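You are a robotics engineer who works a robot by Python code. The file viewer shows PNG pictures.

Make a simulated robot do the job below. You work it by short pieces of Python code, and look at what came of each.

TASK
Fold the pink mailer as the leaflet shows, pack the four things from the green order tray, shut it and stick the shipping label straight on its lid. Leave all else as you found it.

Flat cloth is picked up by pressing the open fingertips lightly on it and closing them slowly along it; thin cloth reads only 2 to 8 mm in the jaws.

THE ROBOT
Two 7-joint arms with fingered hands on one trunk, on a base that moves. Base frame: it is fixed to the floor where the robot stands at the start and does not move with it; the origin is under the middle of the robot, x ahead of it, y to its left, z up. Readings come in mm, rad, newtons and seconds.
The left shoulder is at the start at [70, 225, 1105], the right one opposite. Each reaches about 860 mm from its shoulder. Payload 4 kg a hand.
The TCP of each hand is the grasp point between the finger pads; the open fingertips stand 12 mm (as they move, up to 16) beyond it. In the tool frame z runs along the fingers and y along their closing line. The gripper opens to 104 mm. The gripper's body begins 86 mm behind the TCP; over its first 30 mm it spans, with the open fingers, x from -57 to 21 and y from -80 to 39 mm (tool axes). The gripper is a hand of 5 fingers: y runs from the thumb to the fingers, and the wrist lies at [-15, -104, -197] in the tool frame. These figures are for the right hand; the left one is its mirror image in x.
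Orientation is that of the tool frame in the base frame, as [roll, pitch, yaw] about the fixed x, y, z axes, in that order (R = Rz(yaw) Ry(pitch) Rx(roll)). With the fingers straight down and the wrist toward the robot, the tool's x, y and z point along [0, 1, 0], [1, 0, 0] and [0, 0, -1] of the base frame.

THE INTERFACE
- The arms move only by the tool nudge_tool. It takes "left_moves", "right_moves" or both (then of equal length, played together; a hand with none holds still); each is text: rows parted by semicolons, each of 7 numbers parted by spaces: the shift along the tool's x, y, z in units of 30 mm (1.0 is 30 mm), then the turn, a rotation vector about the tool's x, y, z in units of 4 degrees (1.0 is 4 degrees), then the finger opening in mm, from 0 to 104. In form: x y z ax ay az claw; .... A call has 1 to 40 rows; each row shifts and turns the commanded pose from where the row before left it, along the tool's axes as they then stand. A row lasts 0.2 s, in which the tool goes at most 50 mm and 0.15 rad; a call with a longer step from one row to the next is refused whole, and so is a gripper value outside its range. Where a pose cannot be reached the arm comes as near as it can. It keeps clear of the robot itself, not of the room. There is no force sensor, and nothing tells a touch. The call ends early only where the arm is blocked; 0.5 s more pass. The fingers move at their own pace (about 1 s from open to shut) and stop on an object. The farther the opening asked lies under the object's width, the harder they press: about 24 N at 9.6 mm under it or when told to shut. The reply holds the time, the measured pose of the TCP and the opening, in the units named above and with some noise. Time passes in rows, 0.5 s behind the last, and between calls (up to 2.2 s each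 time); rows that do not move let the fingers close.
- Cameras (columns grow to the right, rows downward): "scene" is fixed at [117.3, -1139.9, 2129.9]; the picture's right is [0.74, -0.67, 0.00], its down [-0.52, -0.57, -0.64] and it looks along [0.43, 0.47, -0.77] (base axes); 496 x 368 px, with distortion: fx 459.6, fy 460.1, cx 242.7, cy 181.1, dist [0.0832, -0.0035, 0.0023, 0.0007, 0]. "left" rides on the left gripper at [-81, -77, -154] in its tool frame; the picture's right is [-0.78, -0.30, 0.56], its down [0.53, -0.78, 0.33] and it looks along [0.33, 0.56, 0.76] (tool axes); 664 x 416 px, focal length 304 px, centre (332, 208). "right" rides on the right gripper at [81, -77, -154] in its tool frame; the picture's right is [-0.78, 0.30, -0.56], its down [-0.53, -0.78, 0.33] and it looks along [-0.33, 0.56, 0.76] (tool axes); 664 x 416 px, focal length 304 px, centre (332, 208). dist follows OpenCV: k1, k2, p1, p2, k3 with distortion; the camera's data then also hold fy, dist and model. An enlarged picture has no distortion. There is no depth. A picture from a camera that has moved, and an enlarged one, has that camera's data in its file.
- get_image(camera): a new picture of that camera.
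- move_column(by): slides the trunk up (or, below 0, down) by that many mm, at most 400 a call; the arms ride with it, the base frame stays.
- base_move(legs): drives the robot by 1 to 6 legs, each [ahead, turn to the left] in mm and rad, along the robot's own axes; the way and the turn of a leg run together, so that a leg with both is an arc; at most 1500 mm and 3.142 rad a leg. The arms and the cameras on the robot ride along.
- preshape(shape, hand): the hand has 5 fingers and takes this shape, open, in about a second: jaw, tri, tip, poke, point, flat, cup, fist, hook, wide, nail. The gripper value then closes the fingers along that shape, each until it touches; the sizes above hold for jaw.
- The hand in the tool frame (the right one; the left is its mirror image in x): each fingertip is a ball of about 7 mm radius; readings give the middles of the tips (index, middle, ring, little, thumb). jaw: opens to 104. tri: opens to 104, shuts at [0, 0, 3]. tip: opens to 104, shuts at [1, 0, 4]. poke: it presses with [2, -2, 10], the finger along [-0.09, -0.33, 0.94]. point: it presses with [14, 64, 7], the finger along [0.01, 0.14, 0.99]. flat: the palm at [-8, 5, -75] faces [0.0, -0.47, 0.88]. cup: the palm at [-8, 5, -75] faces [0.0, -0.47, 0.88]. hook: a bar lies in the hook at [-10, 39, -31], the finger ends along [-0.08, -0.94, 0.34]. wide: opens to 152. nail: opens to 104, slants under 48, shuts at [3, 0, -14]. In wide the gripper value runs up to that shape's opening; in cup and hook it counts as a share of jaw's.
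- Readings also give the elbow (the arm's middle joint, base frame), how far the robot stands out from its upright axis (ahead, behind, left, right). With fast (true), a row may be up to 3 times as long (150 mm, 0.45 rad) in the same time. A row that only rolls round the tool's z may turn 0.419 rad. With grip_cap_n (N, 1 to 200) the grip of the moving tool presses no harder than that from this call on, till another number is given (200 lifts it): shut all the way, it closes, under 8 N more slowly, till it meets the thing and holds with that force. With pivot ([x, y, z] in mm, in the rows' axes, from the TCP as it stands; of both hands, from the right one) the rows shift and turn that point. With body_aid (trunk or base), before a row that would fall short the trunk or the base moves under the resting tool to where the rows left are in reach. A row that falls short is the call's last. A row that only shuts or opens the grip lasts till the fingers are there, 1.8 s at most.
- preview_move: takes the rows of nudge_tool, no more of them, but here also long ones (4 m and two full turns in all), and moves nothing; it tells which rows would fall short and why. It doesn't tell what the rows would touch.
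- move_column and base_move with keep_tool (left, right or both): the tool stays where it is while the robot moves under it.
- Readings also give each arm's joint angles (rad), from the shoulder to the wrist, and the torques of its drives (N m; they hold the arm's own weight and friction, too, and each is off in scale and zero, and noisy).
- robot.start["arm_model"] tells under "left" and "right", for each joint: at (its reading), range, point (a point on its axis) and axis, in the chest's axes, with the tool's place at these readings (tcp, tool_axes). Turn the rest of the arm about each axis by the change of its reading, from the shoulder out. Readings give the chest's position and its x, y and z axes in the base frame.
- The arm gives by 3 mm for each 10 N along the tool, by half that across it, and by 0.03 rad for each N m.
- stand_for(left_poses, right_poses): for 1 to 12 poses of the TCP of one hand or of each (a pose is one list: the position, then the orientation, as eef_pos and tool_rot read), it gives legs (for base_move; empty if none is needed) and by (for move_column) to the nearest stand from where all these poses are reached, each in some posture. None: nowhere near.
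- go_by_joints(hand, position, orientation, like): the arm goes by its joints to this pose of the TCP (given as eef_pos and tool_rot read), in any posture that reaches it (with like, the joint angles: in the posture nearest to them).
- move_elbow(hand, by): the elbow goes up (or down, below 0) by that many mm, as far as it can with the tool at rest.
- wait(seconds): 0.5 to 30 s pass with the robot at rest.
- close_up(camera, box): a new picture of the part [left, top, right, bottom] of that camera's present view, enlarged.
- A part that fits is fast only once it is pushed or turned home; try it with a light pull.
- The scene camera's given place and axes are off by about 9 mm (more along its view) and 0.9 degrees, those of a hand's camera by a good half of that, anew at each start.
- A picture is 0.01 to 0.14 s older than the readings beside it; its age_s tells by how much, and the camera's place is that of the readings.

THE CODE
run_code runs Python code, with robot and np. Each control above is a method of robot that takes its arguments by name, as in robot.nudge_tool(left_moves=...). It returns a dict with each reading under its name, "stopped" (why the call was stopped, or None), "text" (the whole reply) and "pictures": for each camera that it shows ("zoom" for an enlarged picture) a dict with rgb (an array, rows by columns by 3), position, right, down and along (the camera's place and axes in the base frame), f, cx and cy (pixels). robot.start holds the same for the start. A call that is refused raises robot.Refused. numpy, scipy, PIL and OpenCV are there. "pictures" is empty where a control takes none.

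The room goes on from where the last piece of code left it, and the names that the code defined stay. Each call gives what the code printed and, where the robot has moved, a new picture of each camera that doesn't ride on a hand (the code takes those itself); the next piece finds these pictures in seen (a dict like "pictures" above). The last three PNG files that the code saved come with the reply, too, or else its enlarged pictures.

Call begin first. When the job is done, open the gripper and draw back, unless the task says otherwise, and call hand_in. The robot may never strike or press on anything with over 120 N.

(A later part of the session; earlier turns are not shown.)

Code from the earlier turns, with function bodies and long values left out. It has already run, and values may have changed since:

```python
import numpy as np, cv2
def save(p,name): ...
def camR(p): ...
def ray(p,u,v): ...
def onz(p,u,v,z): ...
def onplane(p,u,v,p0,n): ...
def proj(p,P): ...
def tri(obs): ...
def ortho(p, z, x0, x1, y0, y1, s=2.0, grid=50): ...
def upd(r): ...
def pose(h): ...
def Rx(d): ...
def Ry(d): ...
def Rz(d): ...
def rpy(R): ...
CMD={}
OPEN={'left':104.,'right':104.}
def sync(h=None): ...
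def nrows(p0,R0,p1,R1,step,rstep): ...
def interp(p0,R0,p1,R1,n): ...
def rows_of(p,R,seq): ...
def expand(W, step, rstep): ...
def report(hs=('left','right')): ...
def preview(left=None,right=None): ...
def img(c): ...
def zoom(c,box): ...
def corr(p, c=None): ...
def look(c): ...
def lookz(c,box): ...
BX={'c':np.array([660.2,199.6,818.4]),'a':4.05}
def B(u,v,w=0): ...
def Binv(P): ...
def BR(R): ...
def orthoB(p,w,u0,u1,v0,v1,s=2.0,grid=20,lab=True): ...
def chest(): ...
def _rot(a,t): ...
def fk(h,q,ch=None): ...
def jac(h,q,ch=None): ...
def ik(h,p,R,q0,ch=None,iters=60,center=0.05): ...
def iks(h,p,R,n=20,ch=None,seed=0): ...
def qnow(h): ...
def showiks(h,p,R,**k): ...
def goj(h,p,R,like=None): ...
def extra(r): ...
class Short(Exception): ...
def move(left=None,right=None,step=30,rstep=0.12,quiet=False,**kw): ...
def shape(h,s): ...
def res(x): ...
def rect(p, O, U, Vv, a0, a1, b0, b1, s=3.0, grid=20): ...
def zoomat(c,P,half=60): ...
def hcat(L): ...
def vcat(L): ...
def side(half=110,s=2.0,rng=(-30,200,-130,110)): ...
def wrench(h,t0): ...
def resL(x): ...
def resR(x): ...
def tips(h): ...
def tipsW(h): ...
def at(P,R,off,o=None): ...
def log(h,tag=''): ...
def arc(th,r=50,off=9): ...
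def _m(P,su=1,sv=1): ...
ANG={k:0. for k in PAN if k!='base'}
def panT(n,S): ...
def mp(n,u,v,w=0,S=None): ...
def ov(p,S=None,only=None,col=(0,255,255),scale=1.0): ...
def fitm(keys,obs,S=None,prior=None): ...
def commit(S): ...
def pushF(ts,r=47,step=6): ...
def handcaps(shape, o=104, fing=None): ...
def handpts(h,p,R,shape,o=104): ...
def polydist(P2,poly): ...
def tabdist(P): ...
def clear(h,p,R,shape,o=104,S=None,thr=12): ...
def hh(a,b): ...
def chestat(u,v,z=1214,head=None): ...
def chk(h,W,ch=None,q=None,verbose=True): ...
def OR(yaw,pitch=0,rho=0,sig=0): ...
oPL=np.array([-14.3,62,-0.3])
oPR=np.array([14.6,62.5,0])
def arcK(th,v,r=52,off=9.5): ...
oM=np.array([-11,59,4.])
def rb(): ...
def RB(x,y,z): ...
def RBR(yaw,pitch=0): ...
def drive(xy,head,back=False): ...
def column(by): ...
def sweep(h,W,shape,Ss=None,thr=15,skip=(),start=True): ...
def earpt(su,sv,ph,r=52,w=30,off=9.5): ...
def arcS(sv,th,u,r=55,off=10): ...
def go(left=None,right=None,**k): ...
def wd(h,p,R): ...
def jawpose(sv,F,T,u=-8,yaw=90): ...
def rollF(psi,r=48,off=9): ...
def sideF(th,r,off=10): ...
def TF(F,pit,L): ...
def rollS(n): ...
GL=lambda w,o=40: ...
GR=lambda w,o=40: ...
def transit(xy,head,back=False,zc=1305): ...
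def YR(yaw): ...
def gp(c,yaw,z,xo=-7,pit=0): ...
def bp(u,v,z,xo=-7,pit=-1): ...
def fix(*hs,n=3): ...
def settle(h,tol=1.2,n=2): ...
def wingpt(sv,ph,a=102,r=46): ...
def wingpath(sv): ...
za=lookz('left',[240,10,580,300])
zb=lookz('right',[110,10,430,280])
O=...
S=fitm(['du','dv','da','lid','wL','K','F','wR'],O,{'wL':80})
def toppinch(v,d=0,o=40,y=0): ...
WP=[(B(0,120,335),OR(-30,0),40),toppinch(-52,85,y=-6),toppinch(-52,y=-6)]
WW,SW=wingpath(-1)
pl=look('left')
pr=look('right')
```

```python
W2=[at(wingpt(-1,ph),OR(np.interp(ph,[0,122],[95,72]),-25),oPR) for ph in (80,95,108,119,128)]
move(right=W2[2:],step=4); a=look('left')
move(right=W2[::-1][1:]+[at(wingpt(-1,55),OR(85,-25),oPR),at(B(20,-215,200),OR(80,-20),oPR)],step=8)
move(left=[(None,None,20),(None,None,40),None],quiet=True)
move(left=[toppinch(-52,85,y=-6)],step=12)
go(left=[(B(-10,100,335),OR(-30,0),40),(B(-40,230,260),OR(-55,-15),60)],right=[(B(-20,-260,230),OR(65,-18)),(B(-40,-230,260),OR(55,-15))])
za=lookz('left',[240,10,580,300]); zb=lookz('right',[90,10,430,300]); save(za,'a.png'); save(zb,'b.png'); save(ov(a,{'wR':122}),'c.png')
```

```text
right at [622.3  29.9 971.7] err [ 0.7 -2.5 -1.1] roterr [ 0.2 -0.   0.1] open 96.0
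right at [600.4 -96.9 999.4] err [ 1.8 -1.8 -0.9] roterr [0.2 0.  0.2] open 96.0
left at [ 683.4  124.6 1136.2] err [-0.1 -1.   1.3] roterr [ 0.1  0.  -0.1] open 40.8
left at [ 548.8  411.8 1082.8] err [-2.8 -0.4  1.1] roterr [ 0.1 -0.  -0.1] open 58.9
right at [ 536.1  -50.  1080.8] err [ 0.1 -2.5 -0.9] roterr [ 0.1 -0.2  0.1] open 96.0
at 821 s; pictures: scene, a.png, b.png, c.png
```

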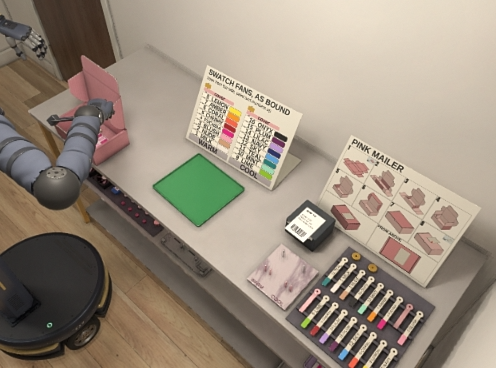

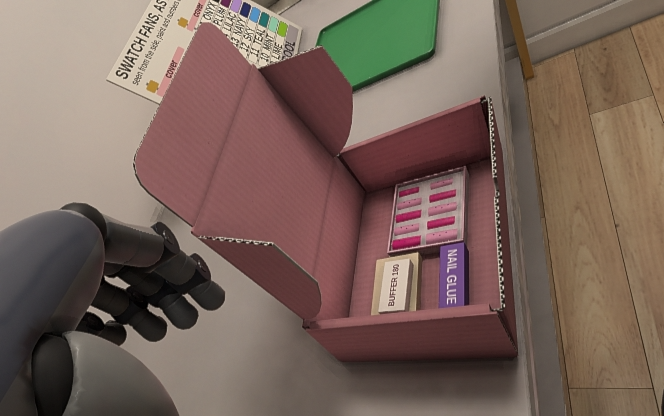

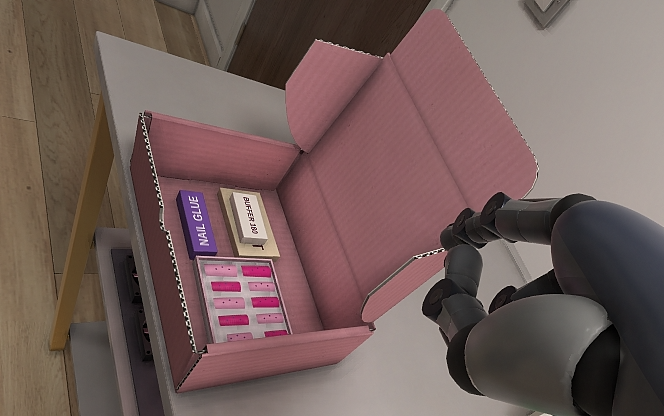

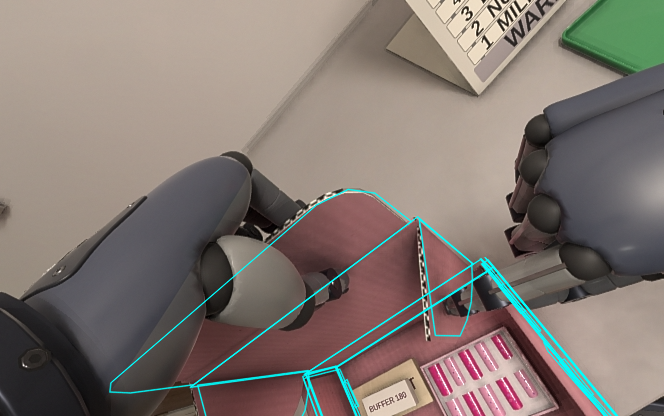

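```python
O=[(za,'F',(-149.5,-118),(489,98)),(za,'F',(-149.5,118),(502,310)),(za,'K',(150,-118),(341,155)),(za,'K',(150,118),(304,325)),(za,'base',(-78,122),(516,357)),(za,'base',(78,122),(341,361)),(za,'lid',(299,109.5),(193,233)),(za,'lid',(299,-109.5),(254,68)),(za,'wR',(272,-173.5),(323,47)),(za,'wR',(215,-173.5),(352,91)),(za,'wL',(272,173.5),(273,244)),(za,'wL',(215,173.5),(319,286)),
(zb,'F',(-149.5,118),(143,113)),(zb,'F',(-149.5,-118),(197,357)),(zb,'K',(150,118),(300,150)),(zb,'K',(150,-118),(373,328)),(zb,'base',(-78,-122),(178,392)),(zb,'base',(78,-122),(336,364)),(zb,'lid',(299,109.5),(387,55)),(zb,'wL',(272,173.5),(316,40)),(zb,'wL',(215,173.5),(286,87)),(zb,'wR',(272,-173.5),(415,257)),(zb,'wR',(215,-173.5),(366,298))]
S=fitm(['du','dv','da','lid','wL','K','F','wR','dw'],O,{'wR':80}); commit(S); print(BX)
for k in range(12):
    pass
print('wL tips',Binv(tri([(za,273,244),(zb,316,40)])[0]),Binv(tri([(za,319,286),(zb,286,87)])[0]))
print('wR tips',Binv(tri([(za,323,47),(zb,415,257)])[0]),Binv(tri([(za,352,91),(zb,366,298)])[0]))
print('lid TL',Binv(tri([(za,193,233),(zb,387,55)])[0]),'K',Binv(tri([(za,304,325),(zb,300,150)])[0]),Binv(tri([(za,341,155),(zb,373,328)])[0]),'F',Binv(tri([(za,502,310),(zb,143,113)])[0]),Binv(tri([(za,489,98),(zb,197,357)])[0]))
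save(hcat([ov(za),ov(zb)]),'a.png')
```

```text
{'du': -6.7, 'dv': -14.2, 'da': 5.7, 'lid': -5.2, 'wL': 78.5, 'K': 88.1, 'F': 85.4, 'wR': 81.7, 'dw': -5.4} res mm [ 0.8  3.3  0.3  0.5 -3.4 -0.1  3.9  2.2  1.  -0.   0.9  0.9  3.7  1.6  2.3 -0.1 -0.4  0.3  3.2 -1.8  1.3  0.2  1.9 -1.9 -0.3  1.9 -0.5 -3.2  5.6 -0.3  0.6
  2.1 -0.4  1.7  3.2 -0.2  2.1  0.3  2.8 -1.7  0.1 -2.6  1.  -0.5  1.7 -1.9]
{'c': array([576.6, 167. , 821.7]), 'a': 3.75}
wL tips [ 32.  121.3 194.7] [ 27.2 122.1 136.7]
wR tips [  31.  -118.2  195.4] [  26.2 -118.4  137.2]
lid TL [ 97.1 110.  216.2] K [ 77.4 117.6  67.9] [  76.3 -116.3   67.7] F [-82.2 118.3  67.8] [ -82.  -121.4   66.9]
at 821 s; pictures: a.png
```

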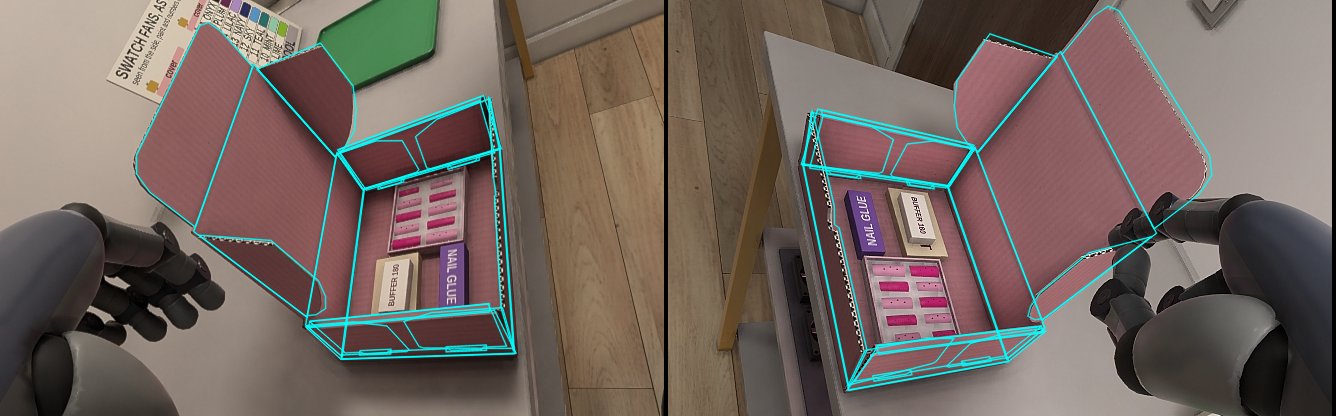

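```python
oML=np.array([11,59,4.])
RA=OR(28,-60)
WA=[at(B(-60,-150,270),OR(45,-25),oPR),at(B(-20,-50,215),OR(32,-50),oPR),at(mp('lid',299-32,-15,30),RA,oPR),at(mp('lid',299-32,-15,8),RA,oPR)]
sweep('right',WA,'point',[{},{},{},{'tuck':102}],thr=22); chk('right',WA); print(preview(right=WA))
def tuckpt(ph,v=25,r=50): return mp('tuck',299+r,v,-10.5,{'tuck':ph})
pht=[-14,0,25,50,70,88,102]
WT=[(B(20,120,335),OR(-25,-5),104),at(tuckpt(-14)+[0,0,50],OR(0,-5),oML,104)]+[at(tuckpt(ph),OR(0,np.interp(ph,[0,100],[-5,-15])),oML,104) for ph in pht]
ST_=[{'tuck':0}]*2+[{'tuck':max(0,ph)} for ph in pht]
sweep('left',WT,'jaw',ST_,thr=12); chk('left',WT); print(preview(left=WT))
print([hh((w[0],w[1],'jaw',104),(WA[-1][0],WA[-1][1],'point')) for w in WT])
```

```text
0 
1 
2 wR/palm:8 wR/f3_0:9 wR/f3_2:13 wR/f3_1:14
3 wR/palm:-5 tuck/palm:-2 wR/f3_0:-0 lid/f0_2:0 tuck/f1_0:2 tuck/f0_0:3 tuck/f2_0:5 tuck/f0_1:5 lid/f3_0:7
   [1.08, 1.74, -1.68, 2.51, 0.25, -0.16, 0.91] e 29.8 m 0.00 elbowB [-391. -552.  504.]
   [0.46, 1.05, -1.54, 2.26, -1.26, -0.88, 1.93] e 0.0 m 0.25 elbowB [-278. -497.  326.]
   [0.38, 0.74, -1.32, 1.88, -1.48, -0.82, 2.11] e 0.0 m 0.64 elbowB [-261. -429.  252.]
   [0.36, 0.71, -1.24, 1.82, -1.51, -0.74, 2.14] e 0.0 m 0.69 elbowB [-263. -420.  244.]
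right hand would fall short: row 1, 2 (row 1: joint 4 at its end (1 is at the shoulder); short by 16.0 mm and 0.07 rad; another posture of the arm reaches the last pose; with body_aid the robot looks for a place from which the rows are in reach)
right fingertips at the last pose, as now bent (base frame): [[665.0, 156.0, 1010.0], [606.0, 91.0, 978.0], [609.0, 76.0, 978.0], [612.0, 63.0, 981.0], [630.0, 138.0, 996.0]]
0 
1 
2 tuck/f1_1:2 tuck/f0_1:2 tuck/f2_1:2 tuck/f1_0:3 tuck/f0_0:4 tuck/f2_0:5 tuck/f3_1:5 tuck/f3_2:6 tuck/f2_2:7
3 tuck/f0_1:-7 tuck/f1_1:-7 tuck/f2_1:-7 tuck/f2_2:-3 tuck/f0_2:-3 tuck/f1_2:-3 tuck/f3_1:-2 tuck/f3_2:-2 tuck/f1_0:3
4 tuck/f0_1:-4 tuck/f1_1:-4 tuck/f2_1:-4 tuck/f2_2:-1 tuck/f0_2:-1 tuck/f1_2:-1 tuck/f3_1:0 tuck/f3_2:1 tuck/f1_0:6
5 tuck/f1_1:1 tuck/f1_2:1 tuck/f0_1:1 tuck/f0_2:2 tuck/f2_1:2 tuck/f2_2:3 tuck/f3_1:8 tuck/f3_2:9
6 tuck/f1_2:1 tuck/f0_2:2 tuck/f2_2:4 tuck/f1_1:4 tuck/f0_1:5 tuck/f2_1:6
7 tuck/f1_2:1 tuck/f0_2:2 tuck/f2_2:5 tuck/f1_1:6 tuck/f0_1:7 tuck/f2_1:9
8 tuck/f1_2:1 tuck/f0_2:2 tuck/f2_2:5 tuck/f1_1:8 tuck/f0_1:9 tuck/f2_1:11
   [1.46, 0.9, -1.31, 2.29, 1.04, -1.3, 0.96] e 0.0 m 0.22 elbowB [-166.  479.  468.]
   [1.8, 0.36, -1.77, 2.0, 0.98, -1.43, 1.71] e 0.0 m 0.51 elbowB [-73. 334. 556.]
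   [1.65, 0.36, -1.78, 2.0, 0.83, -1.44, 1.73] e 0.0 m 0.52 elbowB [-66. 333. 511.]
   [1.69, 0.36, -1.8, 2.03, 0.85, -1.45, 1.76] e 0.0 m 0.48 elbowB [-67. 333. 521.]
   [1.72, 0.34, -1.85, 2.12, 0.81, -1.5, 1.87] e 0.0 m 0.39 elbowB [-66. 327. 530.]
   [1.72, 0.31, -1.9, 2.2, 0.74, -1.55, 1.98] e 0.0 m 0.31 elbowB [-63. 318. 528.]
   [1.68, 0.28, -1.94, 2.24, 0.66, -1.61, 2.05] e 0.0 m 0.28 elbowB [-60. 310. 517.]
   [1.6, 0.27, -1.95, 2.25, 0.56, -1.68, 2.06] e 0.0 m 0.26 elbowB [-58. 307. 490.]
   [1.46, 0.3, -1.89, 2.25, 0.43, -1.75, 1.98] e 0.0 m 0.26 elbowB [-63. 315. 446.]
every row is in reach
left fingertips at the last pose, as now bent (base frame): [[601.0, 177.0, 1042.0], [600.0, 194.0, 1042.0], [599.0, 210.0, 1046.0], [596.0, 225.0, 1058.0], [528.0, 179.0, 1024.0]]
['f0_2-f0_1:161', 'th2-palm:104', 'th2-f0_0:67', 'f0_2-f0_1:69', 'f0_2-f0_1:65', 'f0_2-f0_1:57', 'f0_2-f0_1:47', 'f0_2-f0_1:38', 'f0_2-f0_1:31']
at 821 s; pictures: scene
```

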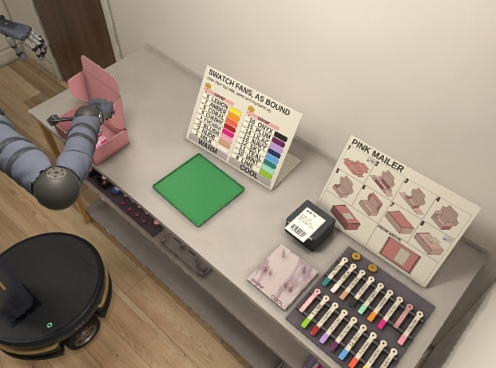

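```python
RA=OR(20,-66)
WA=[at(B(-10,-130,255),OR(45,-25),oPR),at(B(0,-30,205),OR(28,-52),oPR),at(mp('lid',299-33,8,35),RA,oPR),at(mp('lid',299-33,8,8),RA,oPR)]
sweep('right',WA,'point',[{},{},{},{'tuck':0}],thr=22); print(clear('right',WA[-1][0],RA,'point',S={'tuck':104})); chk('right',WA); print(preview(right=WA))
WT=[(B(20,120,335),OR(-25,-5),104),at(tuckpt(-20,15)+[0,0,50],OR(0,0),oML,104)]+[at(tuckpt(ph,15),OR(0,np.interp(ph,[0,100],[0,-10])),oML,104) for ph in [-20]+pht[1:]]
print([hh((w[0],w[1],'jaw',104),(WA[-1][0],WA[-1][1],'point')) for w in WT]); print(preview(left=WT))
```

```text
0 
1 
2 
3 lid/f0_2:0 lid/f0_1:9 lid/f3_0:14 lid/f3_1:15 lid/f2_0:19 F/wrist:19 lid/f2_1:19
lid/f0_2:0 tuck/f0_0:7 tuck/f0_1:8 tuck/palm:9 lid/f0_1:9
   [0.74, 1.53, -1.28, 2.42, 0.34, -0.25, 0.87] e 0.0 m 0.09 elbowB [-330. -551.  468.]
   [0.11, 0.86, -1.13, 2.17, -1.28, -0.74, 1.78] e 0.0 m 0.34 elbowB [-327. -459.  261.]
   [0.21, 0.54, -1.19, 1.77, -1.65, -0.91, 2.04] e 0.0 m 0.74 elbowB [-293. -375.  204.]
   [0.29, 0.53, -1.21, 1.7, -1.61, -0.91, 2.08] e 0.0 m 0.81 elbowB [-271. -370.  208.]
every row is in reach
right fingertips at the last pose, as now bent (base frame): [[663.0, 179.0, 1009.0], [599.0, 125.0, 969.0], [600.0, 109.0, 968.0], [601.0, 96.0, 970.0], [627.0, 166.0, 990.0]]
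['f0_2-f0_1:149', 'th2-palm:102', 'th2-palm:54', 'th2-palm:63', 'f1_2-f0_1:62', 'f0_2-f0_1:52', 'f0_2-f0_0:39', 'f0_2-f0_0:25', 'f0_2-f0_0:13']
every row is in reach
left fingertips at the last pose, as now bent (base frame): [[602.0, 167.0, 1044.0], [600.0, 184.0, 1044.0], [600.0, 200.0, 1048.0], [598.0, 215.0, 1060.0], [527.0, 169.0, 1032.0]]
at 821 s; pictures: scene
```

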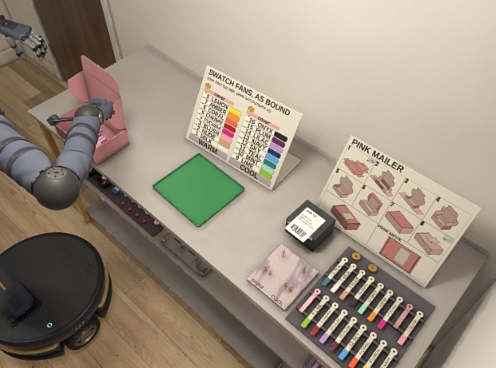

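```python
import inspect
print(BX, ANG)
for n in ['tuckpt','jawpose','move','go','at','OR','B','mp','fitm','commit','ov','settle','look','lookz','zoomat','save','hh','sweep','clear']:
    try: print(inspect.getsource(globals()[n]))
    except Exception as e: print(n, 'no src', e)
for w in WA: print('WA', np.round(Binv(w[0]),1), w[2])
for w in WT: print('WT', np.round(Binv(w[0]),1), w[2])
```

```text
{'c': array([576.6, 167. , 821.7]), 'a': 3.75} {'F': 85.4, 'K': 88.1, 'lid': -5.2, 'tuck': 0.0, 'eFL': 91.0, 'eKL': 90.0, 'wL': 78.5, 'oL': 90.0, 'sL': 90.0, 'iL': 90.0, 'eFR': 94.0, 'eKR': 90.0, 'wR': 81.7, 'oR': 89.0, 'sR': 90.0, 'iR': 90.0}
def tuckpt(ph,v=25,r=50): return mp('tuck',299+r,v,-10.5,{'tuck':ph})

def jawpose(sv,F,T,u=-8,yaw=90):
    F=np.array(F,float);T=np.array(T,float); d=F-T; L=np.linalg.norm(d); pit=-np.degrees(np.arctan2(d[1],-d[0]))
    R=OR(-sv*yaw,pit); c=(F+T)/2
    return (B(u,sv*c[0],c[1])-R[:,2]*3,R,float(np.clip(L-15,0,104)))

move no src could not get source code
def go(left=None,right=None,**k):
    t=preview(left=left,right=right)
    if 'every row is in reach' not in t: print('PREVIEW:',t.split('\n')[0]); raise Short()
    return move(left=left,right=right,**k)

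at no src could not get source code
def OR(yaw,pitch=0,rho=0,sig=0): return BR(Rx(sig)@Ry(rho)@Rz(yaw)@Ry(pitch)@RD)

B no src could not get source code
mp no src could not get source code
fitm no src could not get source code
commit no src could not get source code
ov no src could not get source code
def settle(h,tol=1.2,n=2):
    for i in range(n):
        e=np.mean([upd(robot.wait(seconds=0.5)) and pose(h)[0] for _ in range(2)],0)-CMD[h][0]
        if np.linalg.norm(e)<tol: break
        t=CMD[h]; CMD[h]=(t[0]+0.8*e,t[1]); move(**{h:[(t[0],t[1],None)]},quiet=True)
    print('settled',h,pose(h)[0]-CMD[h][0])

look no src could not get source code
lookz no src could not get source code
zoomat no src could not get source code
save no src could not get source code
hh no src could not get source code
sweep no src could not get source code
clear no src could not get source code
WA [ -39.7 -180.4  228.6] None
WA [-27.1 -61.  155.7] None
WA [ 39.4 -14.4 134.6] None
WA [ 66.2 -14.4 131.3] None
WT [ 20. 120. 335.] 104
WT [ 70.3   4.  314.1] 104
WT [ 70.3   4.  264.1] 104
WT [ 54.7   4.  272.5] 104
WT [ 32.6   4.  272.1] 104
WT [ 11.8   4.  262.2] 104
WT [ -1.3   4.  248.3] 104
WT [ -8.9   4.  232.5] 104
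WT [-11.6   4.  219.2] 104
at 821 s; pictures: none, as the robot has not moved
```

```python
import glob
pl=look('left'); pr=look('right'); ps=look('scene')
from PIL import Image
Image.fromarray(ov(pl,scale=1.6)).save('a.png'); Image.fromarray(ov(pr,scale=1.6)).save('b.png')
Image.fromarray(cv2.resize(np.asarray(ps['rgb']).astype(np.uint8),None,fx=2,fy=2,interpolation=cv2.INTER_CUBIC)).save('c.png')
```

```text
at 821 s; pictures: a.png, b.png, c.png
```

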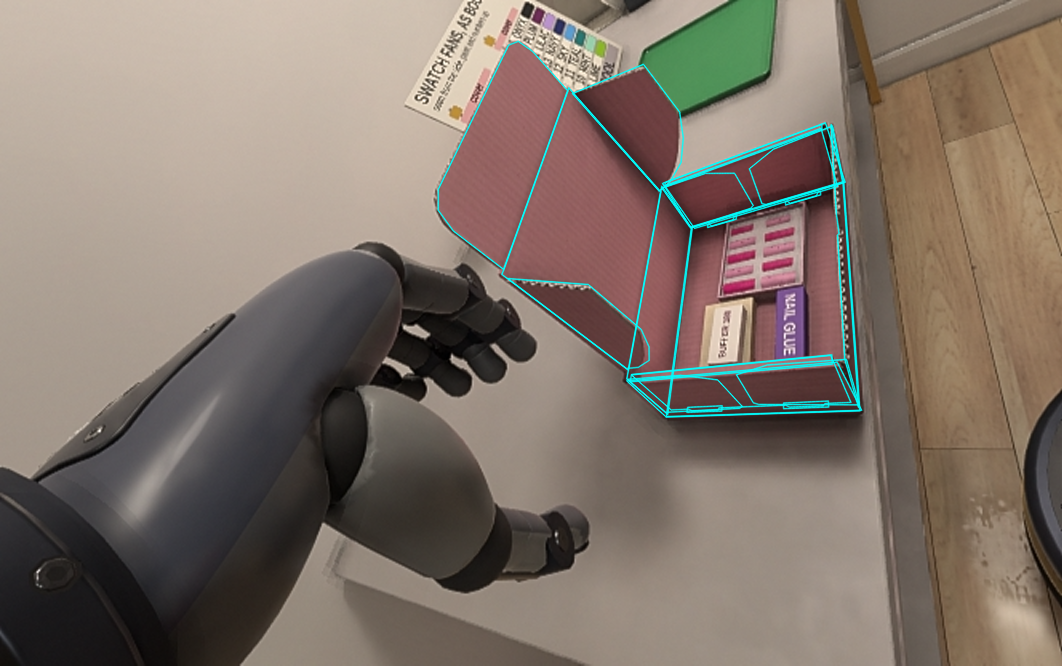

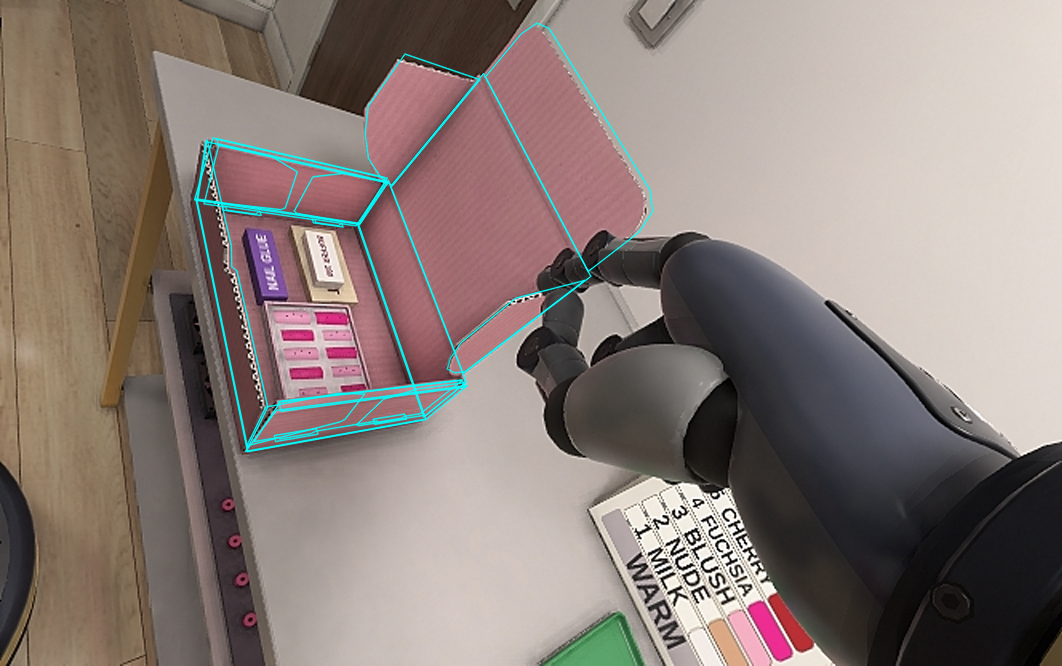

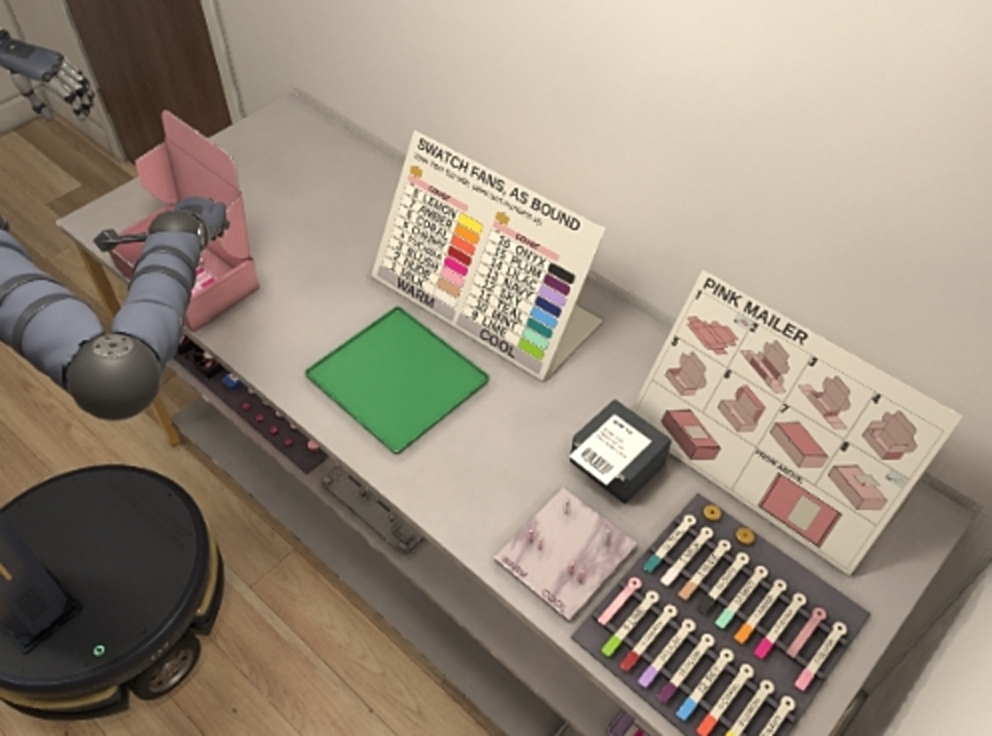

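```python
z1=lookz('scene',[315,170,405,240]); z2=lookz('scene',[370,190,470,290]); z3=lookz('scene',[275,190,345,255])
save(z1,'a.png'); save(z2,'b.png'); save(z3,'c.png')
```

```text
at 821 s; pictures: a.png, b.png, c.png
```

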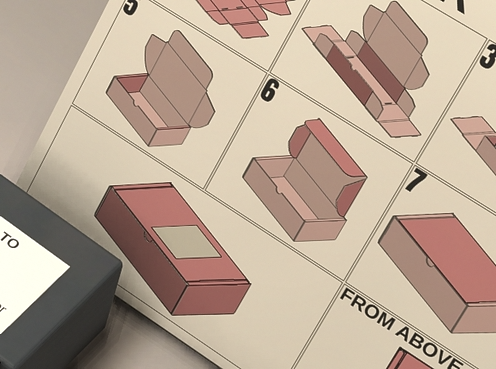

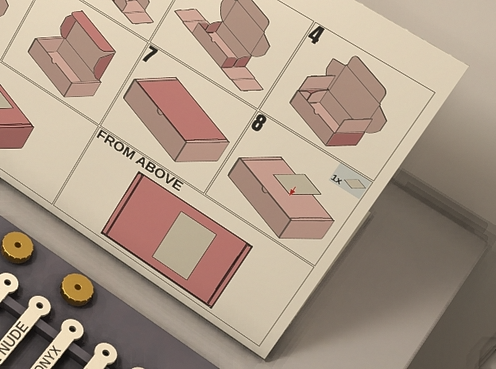

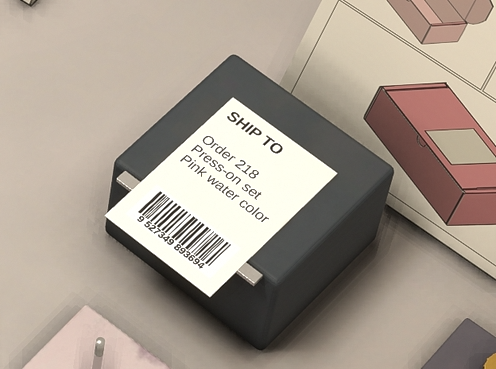

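```python
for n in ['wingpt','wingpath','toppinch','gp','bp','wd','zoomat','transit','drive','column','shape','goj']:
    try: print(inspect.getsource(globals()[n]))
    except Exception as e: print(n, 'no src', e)
print(oM,oML,oPL,oPR)
for w in WT:
    p,R,o=w; print(np.round(Binv(p+R@np.array(oML)),1), 'thumb',np.round(Binv(p+R@np.array([0,-60,2])),1),'z',np.round(Rz(-BX['a'])@R[:,2],2).tolist(),'y',np.round(Rz(-BX['a'])@R[:,1],2).tolist())
for w in WA:
    p,R,o=w; print(np.round(Binv(p+R@np.array(oPR)),1),'z',np.round(Rz(-BX['a'])@R[:,2],2).tolist())
print(Binv(mp('lid',299,0,0)),Binv(mp('lid',150,0,0)),Binv(mp('tuck',366,0,0)))
```

```text
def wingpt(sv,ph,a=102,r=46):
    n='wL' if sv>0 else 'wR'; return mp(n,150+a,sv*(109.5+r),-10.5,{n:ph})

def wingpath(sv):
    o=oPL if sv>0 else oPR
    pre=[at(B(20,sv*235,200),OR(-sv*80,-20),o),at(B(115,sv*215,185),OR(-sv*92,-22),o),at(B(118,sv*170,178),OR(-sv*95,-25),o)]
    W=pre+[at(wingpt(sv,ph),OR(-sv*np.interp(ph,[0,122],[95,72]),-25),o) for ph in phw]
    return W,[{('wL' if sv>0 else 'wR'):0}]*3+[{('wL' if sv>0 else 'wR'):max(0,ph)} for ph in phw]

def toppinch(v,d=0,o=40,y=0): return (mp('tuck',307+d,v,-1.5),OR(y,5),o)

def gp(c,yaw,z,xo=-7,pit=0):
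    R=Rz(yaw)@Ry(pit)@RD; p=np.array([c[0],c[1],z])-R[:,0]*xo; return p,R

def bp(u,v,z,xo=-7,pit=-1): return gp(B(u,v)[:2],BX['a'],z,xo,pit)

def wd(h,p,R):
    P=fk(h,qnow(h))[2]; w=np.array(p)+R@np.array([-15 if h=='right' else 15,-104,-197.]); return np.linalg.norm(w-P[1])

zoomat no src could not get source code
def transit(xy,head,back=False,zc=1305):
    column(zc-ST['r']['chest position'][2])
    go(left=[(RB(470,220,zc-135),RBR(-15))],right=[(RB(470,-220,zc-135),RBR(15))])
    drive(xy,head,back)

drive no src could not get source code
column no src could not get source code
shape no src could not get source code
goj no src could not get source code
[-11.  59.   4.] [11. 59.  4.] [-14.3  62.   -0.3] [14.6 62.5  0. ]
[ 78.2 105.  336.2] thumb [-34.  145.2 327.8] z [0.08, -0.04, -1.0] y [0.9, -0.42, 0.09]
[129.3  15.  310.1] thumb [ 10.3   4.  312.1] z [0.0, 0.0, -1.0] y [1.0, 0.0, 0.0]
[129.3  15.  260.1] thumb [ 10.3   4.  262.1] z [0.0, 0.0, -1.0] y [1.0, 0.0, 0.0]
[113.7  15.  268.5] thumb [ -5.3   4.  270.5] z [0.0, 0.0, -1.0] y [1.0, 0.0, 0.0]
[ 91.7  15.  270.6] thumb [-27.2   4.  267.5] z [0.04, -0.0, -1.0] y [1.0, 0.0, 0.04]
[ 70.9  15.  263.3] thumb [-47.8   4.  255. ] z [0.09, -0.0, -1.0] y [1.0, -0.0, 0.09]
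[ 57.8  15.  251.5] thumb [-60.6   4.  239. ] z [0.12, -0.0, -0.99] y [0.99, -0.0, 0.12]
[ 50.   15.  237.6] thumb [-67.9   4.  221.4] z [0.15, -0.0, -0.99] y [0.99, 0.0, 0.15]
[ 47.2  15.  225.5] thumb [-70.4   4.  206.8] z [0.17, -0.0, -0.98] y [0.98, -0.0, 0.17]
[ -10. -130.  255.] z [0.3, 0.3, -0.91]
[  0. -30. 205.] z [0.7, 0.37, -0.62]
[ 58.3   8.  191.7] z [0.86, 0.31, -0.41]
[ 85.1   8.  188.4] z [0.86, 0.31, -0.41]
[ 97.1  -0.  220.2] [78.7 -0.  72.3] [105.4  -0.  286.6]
at 821 s; pictures: none, as the robot has not moved
```

```python
go(right=WA[:3],step=25)
settle('right')
go(left=WT[:2],step=25)
settle('left')
pl=look('left'); pr=look('right')
save(ov(pl,scale=1.6),'a.png'); save(ov(pr,scale=1.6),'b.png')
print(Binv(tipsW('right')[0]), [Binv(t) for t in tipsW('left')])
```

```text
right at [617.9 155.1 953.7] err [ 1.1 -0.1 -2.6] roterr [ 0.1 -0.   0.1] open 96.0
settled right [0.6 0.9 0.5]
left at [ 644.4  174.4 1137.7] err [-2.1 -1.2  1.9] roterr [-0.1  0.1 -0.1] open 101.3
settled left [-0.1  0.3  1.1]
[ 58.3   6.5 191.9] [array([128.7,  -3. , 312. ]), array([129. ,  15.5, 311. ]), array([129.1,  31.9, 315.4]), array([127.2,  47. , 334. ]), array([ 10.6,   2.8, 313.2])]
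at 835 s; pictures: scene, a.png, b.png
```

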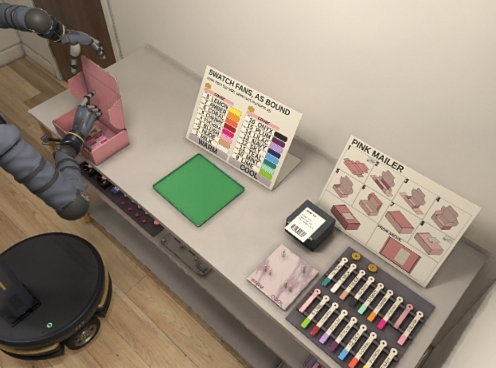

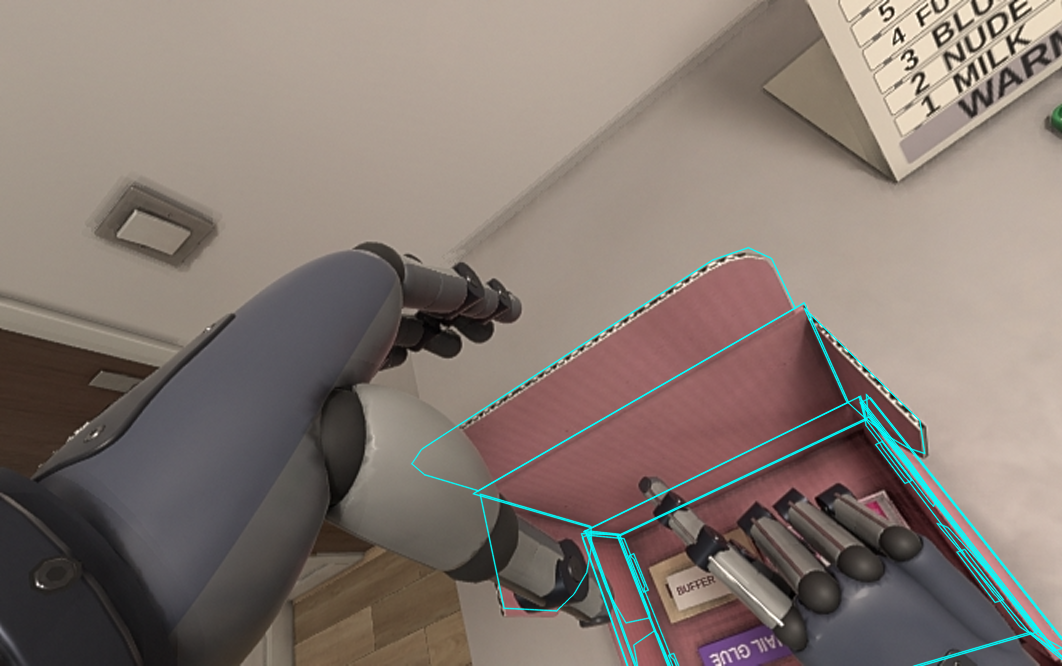

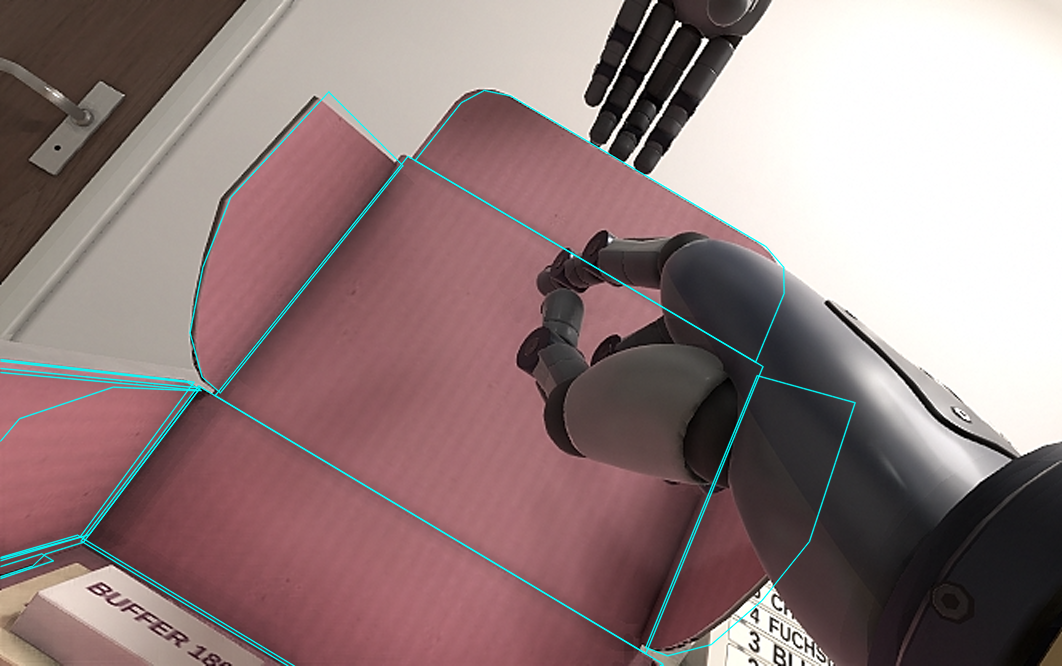

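```python
move(right=WA[3:],step=8)
move(left=WT[2:3],step=15); settle('left'); log('right'); log('left')
move(left=WT[3:5],step=6); log('right'); log('left')
pl=look('left'); pr=look('right')
save(ov(pl,{'tuck':25},scale=1.6),'a.png'); save(ov(pr,{'tuck':25},scale=1.6),'b.png')
```

```text
right at [642.9 155.2 955.3] err [-0.7 -1.8  2.3] roterr [ 0.1 -0.1  0.2] open 96.0
left at [ 645.6  175.9 1085.7] err [-0.9  0.3 -0.1] roterr [-0.1  0.1 -0.1] open 101.3
settled left [-0.8  0.7  0.3]
 right err [-0.7 -1.8  2.7] rot [ 0.1 -0.1  0.2] tq [6.03, 2.28, 3.24, 5.3, -0.52, -0.6, -0.07] open 96.0
 left err [-0.8  0.7  0.3] rot [-0.1  0.1 -0.1] tq [14.79, -0.76, 7.2, 3.77, -0.69, 0.37, 0.11] open 101.3
left at [ 608.5  174.6 1093.3] err [-0.4  1.5 -0.5] roterr [-0.1  0.3  0.2] open 103.0
 right err [-1.1 -1.7  2.7] rot [ 0.1 -0.1  0.3] tq [6.72, 2.27, 3.71, 4.96, -0.45, -0.66, -0.03] open 0.0
 left err [-0.4  1.5 -0.5] rot [-0.1  0.3  0.2] tq [13.22, -1.97, 6.38, 4.7, -0.19, 0.34, 0.17] open 103.0
at 840 s; pictures: scene, a.png, b.png
```

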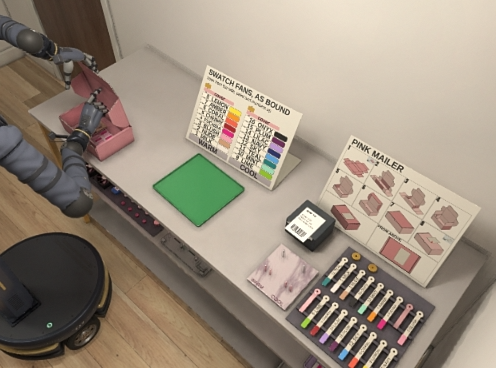

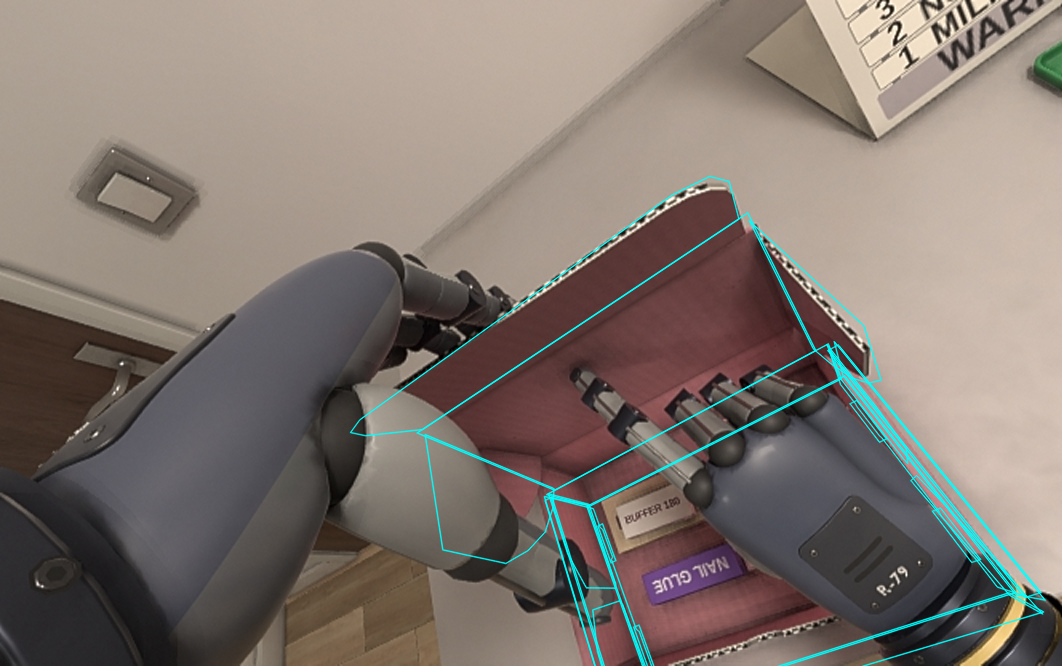

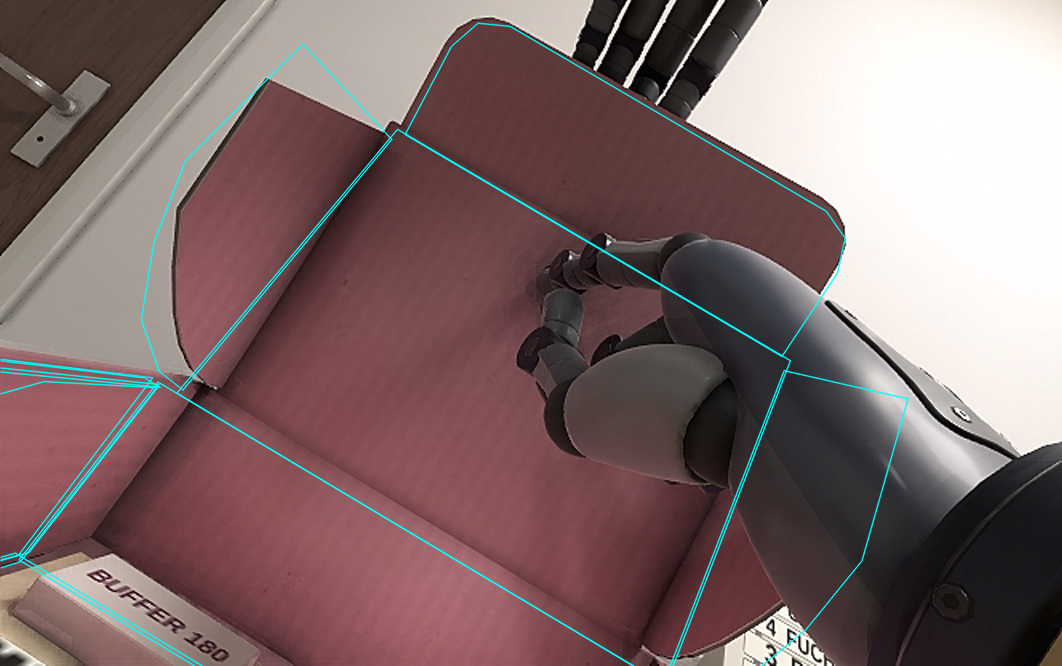

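```python
k=1/1.6
def px(x,y): return ((x+.5)*k-.5,(y+.5)*k-.5)
obs=[(pr,'lid',(150,109.5,0),px(217,388)),(pr,'lid',(299,109.5,0),px(390,122)),(pr,'base',(76,112.5,0),px(93,540)),(pr,'lid',(150,-109.5,0),px(640,643)),
 (pr,'tuck',(366,85,0),px(490,17)),(pr,'tuck',(366,-85,0),px(820,192)),(pl,'lid',(299,-109.5,0),px(752,230)),(pl,'tuck',(366,-85,0),px(705,188)),(pl,'K',(150,112,0),px(540,457))]
S=fitm(['du','dv','da','lid','tuck','pitch'],obs,{'tuck':20},{'pitch':5})
save(ov(pl,S,scale=1.6),'a.png'); save(ov(pr,S,scale=1.6),'b.png')
save(lookz('scene',[30,50,160,180]),'c.png')
```

```text
{'du': 29.7, 'dv': 3.7, 'da': -0.8, 'lid': 8.9, 'tuck': 9.3, 'pitch': 0.1} res mm [ -1.3   3.2  -0.2  -1.1   1.7   0.2  -1.7   2.6   8.2  -0.8   5.    4.8  -0.5  -1.2 -12.8   8.   -1.2   0.3]
at 840 s; pictures: a.png, b.png, c.png
```

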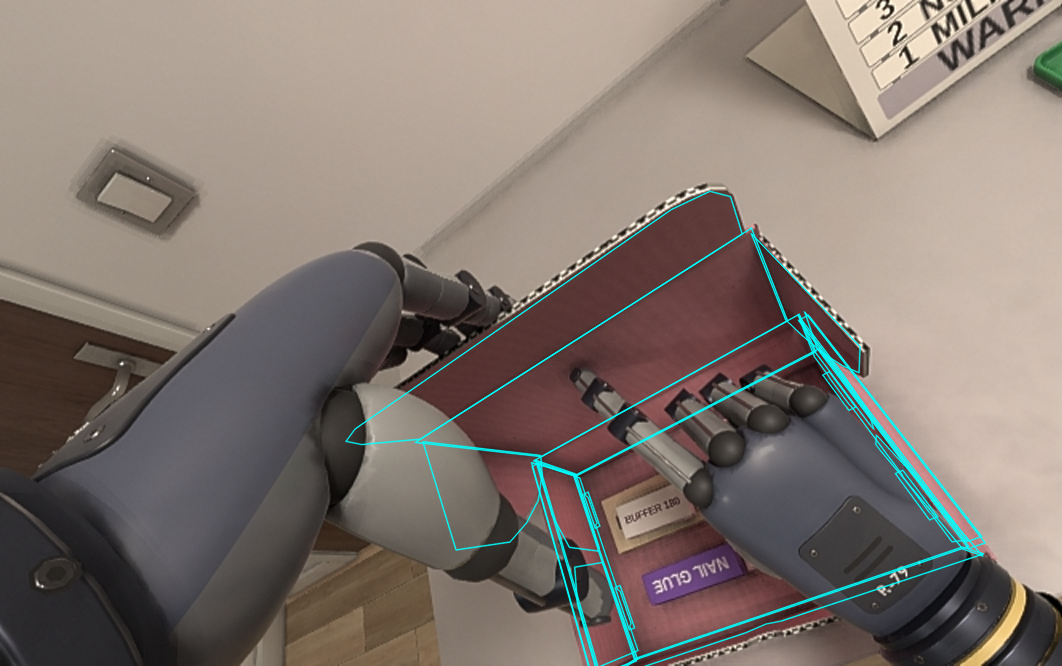

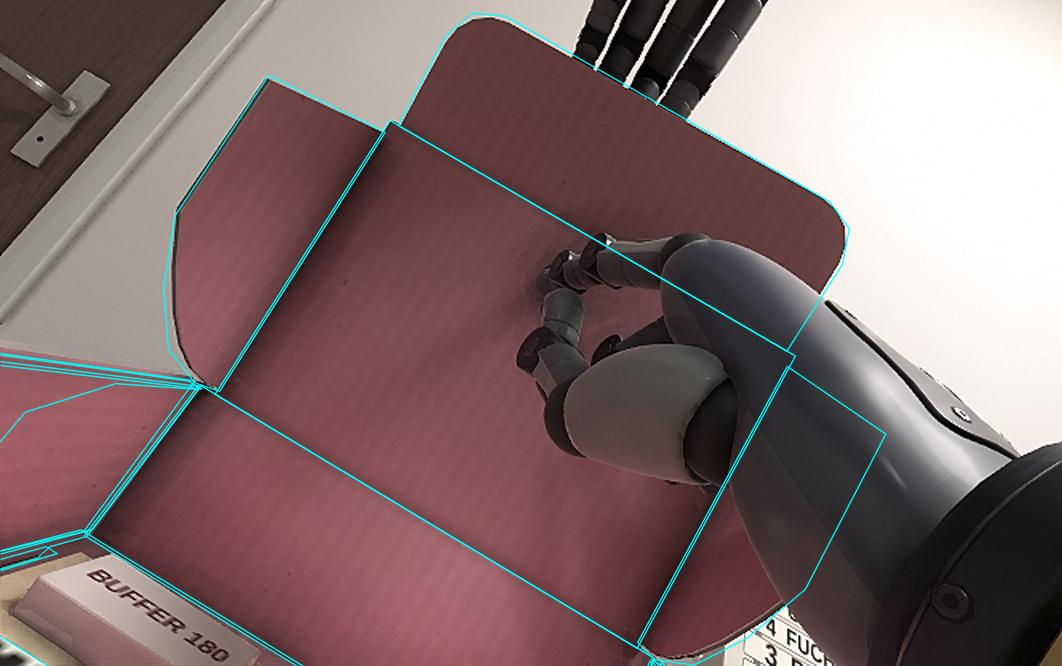

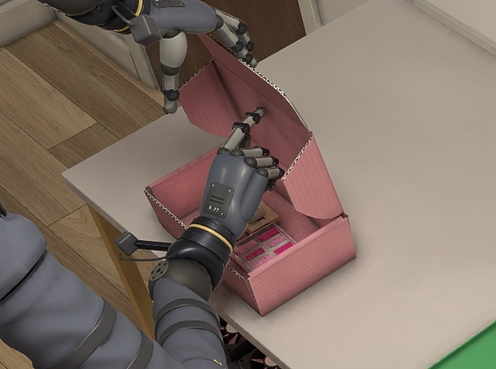

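```python
commit(S)
def inpanel(n,P,S=None):
    R,t=panT(n,{**ANG,**(S or {})}); return (np.array(P)-t)@R
print('left tips in tuck',[inpanel('tuck',t) for t in tipsW('left')])
print('right tip in lid',inpanel('lid',tipsW('right')[0]))
print(Binv(CMD['left'][0]), Binv(CMD['right'][0]))
pr_,Rr_=pose('right')
for ph,pit in [(30,-3),(50,-6),(70,-9),(88,-12),(102,-15)]:
    w=at(tuckpt(ph,11,49),OR(0,pit),oML,104)
    print(ph,Binv(w[0]),hh((w[0],w[1],'jaw',104),(pr_,Rr_,'point',0)),'|',clear('left',w[0],w[1],'jaw',104,{'tuck':ph}),'|',clear('right',pr_,Rr_,'point',0,{'tuck':ph}), round(wd('left',w[0],w[1])))
```

```text
left tips in tuck [array([348.2,  -2.3, -13.8]), array([346.6,  14.1, -14.7]), array([350.9,  30.5, -15.5]), array([369.4,  45.6, -18. ]), array([377.4,  -0.8,  99.4])]
right tip in lid [271.2   2.9  10.5]
[  2.9   0.3 272.1] [ 36.7 -17.6 131.3]
30 [-19.6   0.  266. ] f0_2-f0_1:51 | tuck/f1_2:1 tuck/f0_2:2 tuck/f1_1:3 | lid/f0_2:3 lid/f0_1:10 345
50 [-33.6  -0.  252.8] f0_2-f0_0:39 | tuck/f1_2:1 tuck/f0_2:2 tuck/f2_2:4 | lid/f0_2:3 lid/f0_1:10 328
70 [-43.2  -0.  235.3] f0_2-f0_0:26 | tuck/f1_2:1 tuck/f0_2:2 tuck/f2_2:5 | lid/f0_2:3 lid/f0_1:10 318
88 [-46.9  -0.  217.2] f0_2-f0_0:12 | tuck/f1_2:1 tuck/f0_2:2 tuck/f2_2:5 | lid/f0_2:3 tuck/palm:5 tuck/f0_0:7 tuck/f0_1:7 lid/f0_1:10 315
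102 [-46.3  -0.  202. ] f0_2-f0_0:1 | tuck/f1_2:1 tuck/f0_2:2 tuck/f2_2:5 | tuck/f0_0:-8 tuck/palm:-6 tuck/f0_1:-3 lid/f0_2:3 lid/f0_1:10 317
at 840 s; pictures: none, as the robot has not moved
```

```python
def tp(ph,lid=None,r=48,off=-13,v=13):
    S={'tuck':ph}
    if lid is not None: S['lid']=lid
    return mp('tuck',299+r,v,off,S)
W=[at(tp(ph),OR(0,pit),oML,104) for ph,pit in [(20,-2),(30,-3),(40,-4),(50,-6)]]
go(left=W,step=6); log('right'); log('left')
pl=look('left'); pr=look('right')
save(ov(pl,{'tuck':50},scale=1.6),'a.png'); save(ov(pr,{'tuck':50},scale=1.6),'b.png'); save(lookz('scene',[30,50,160,180]),'c.png')
```

```text
left at [ 575.8  173.7 1077.4] err [1.3 0.7 1.4] roterr [ 0.  -0.2 -0.1] open 102.0
 right err [-1.1  0.1  1.2] rot [ 0.  -0.7  0.2] tq [7.41, 2.09, 4.92, 4.98, -0.32, -1.17, -0.07] open 95.8
 left err [1.3 0.7 1.4] rot [ 0.  -0.2 -0.1] tq [11.25, -1.35, 4.59, 4.49, 0.61, 0.3, 0.09] open 102.0
at 842 s; pictures: scene, a.png, b.png, c.png
```

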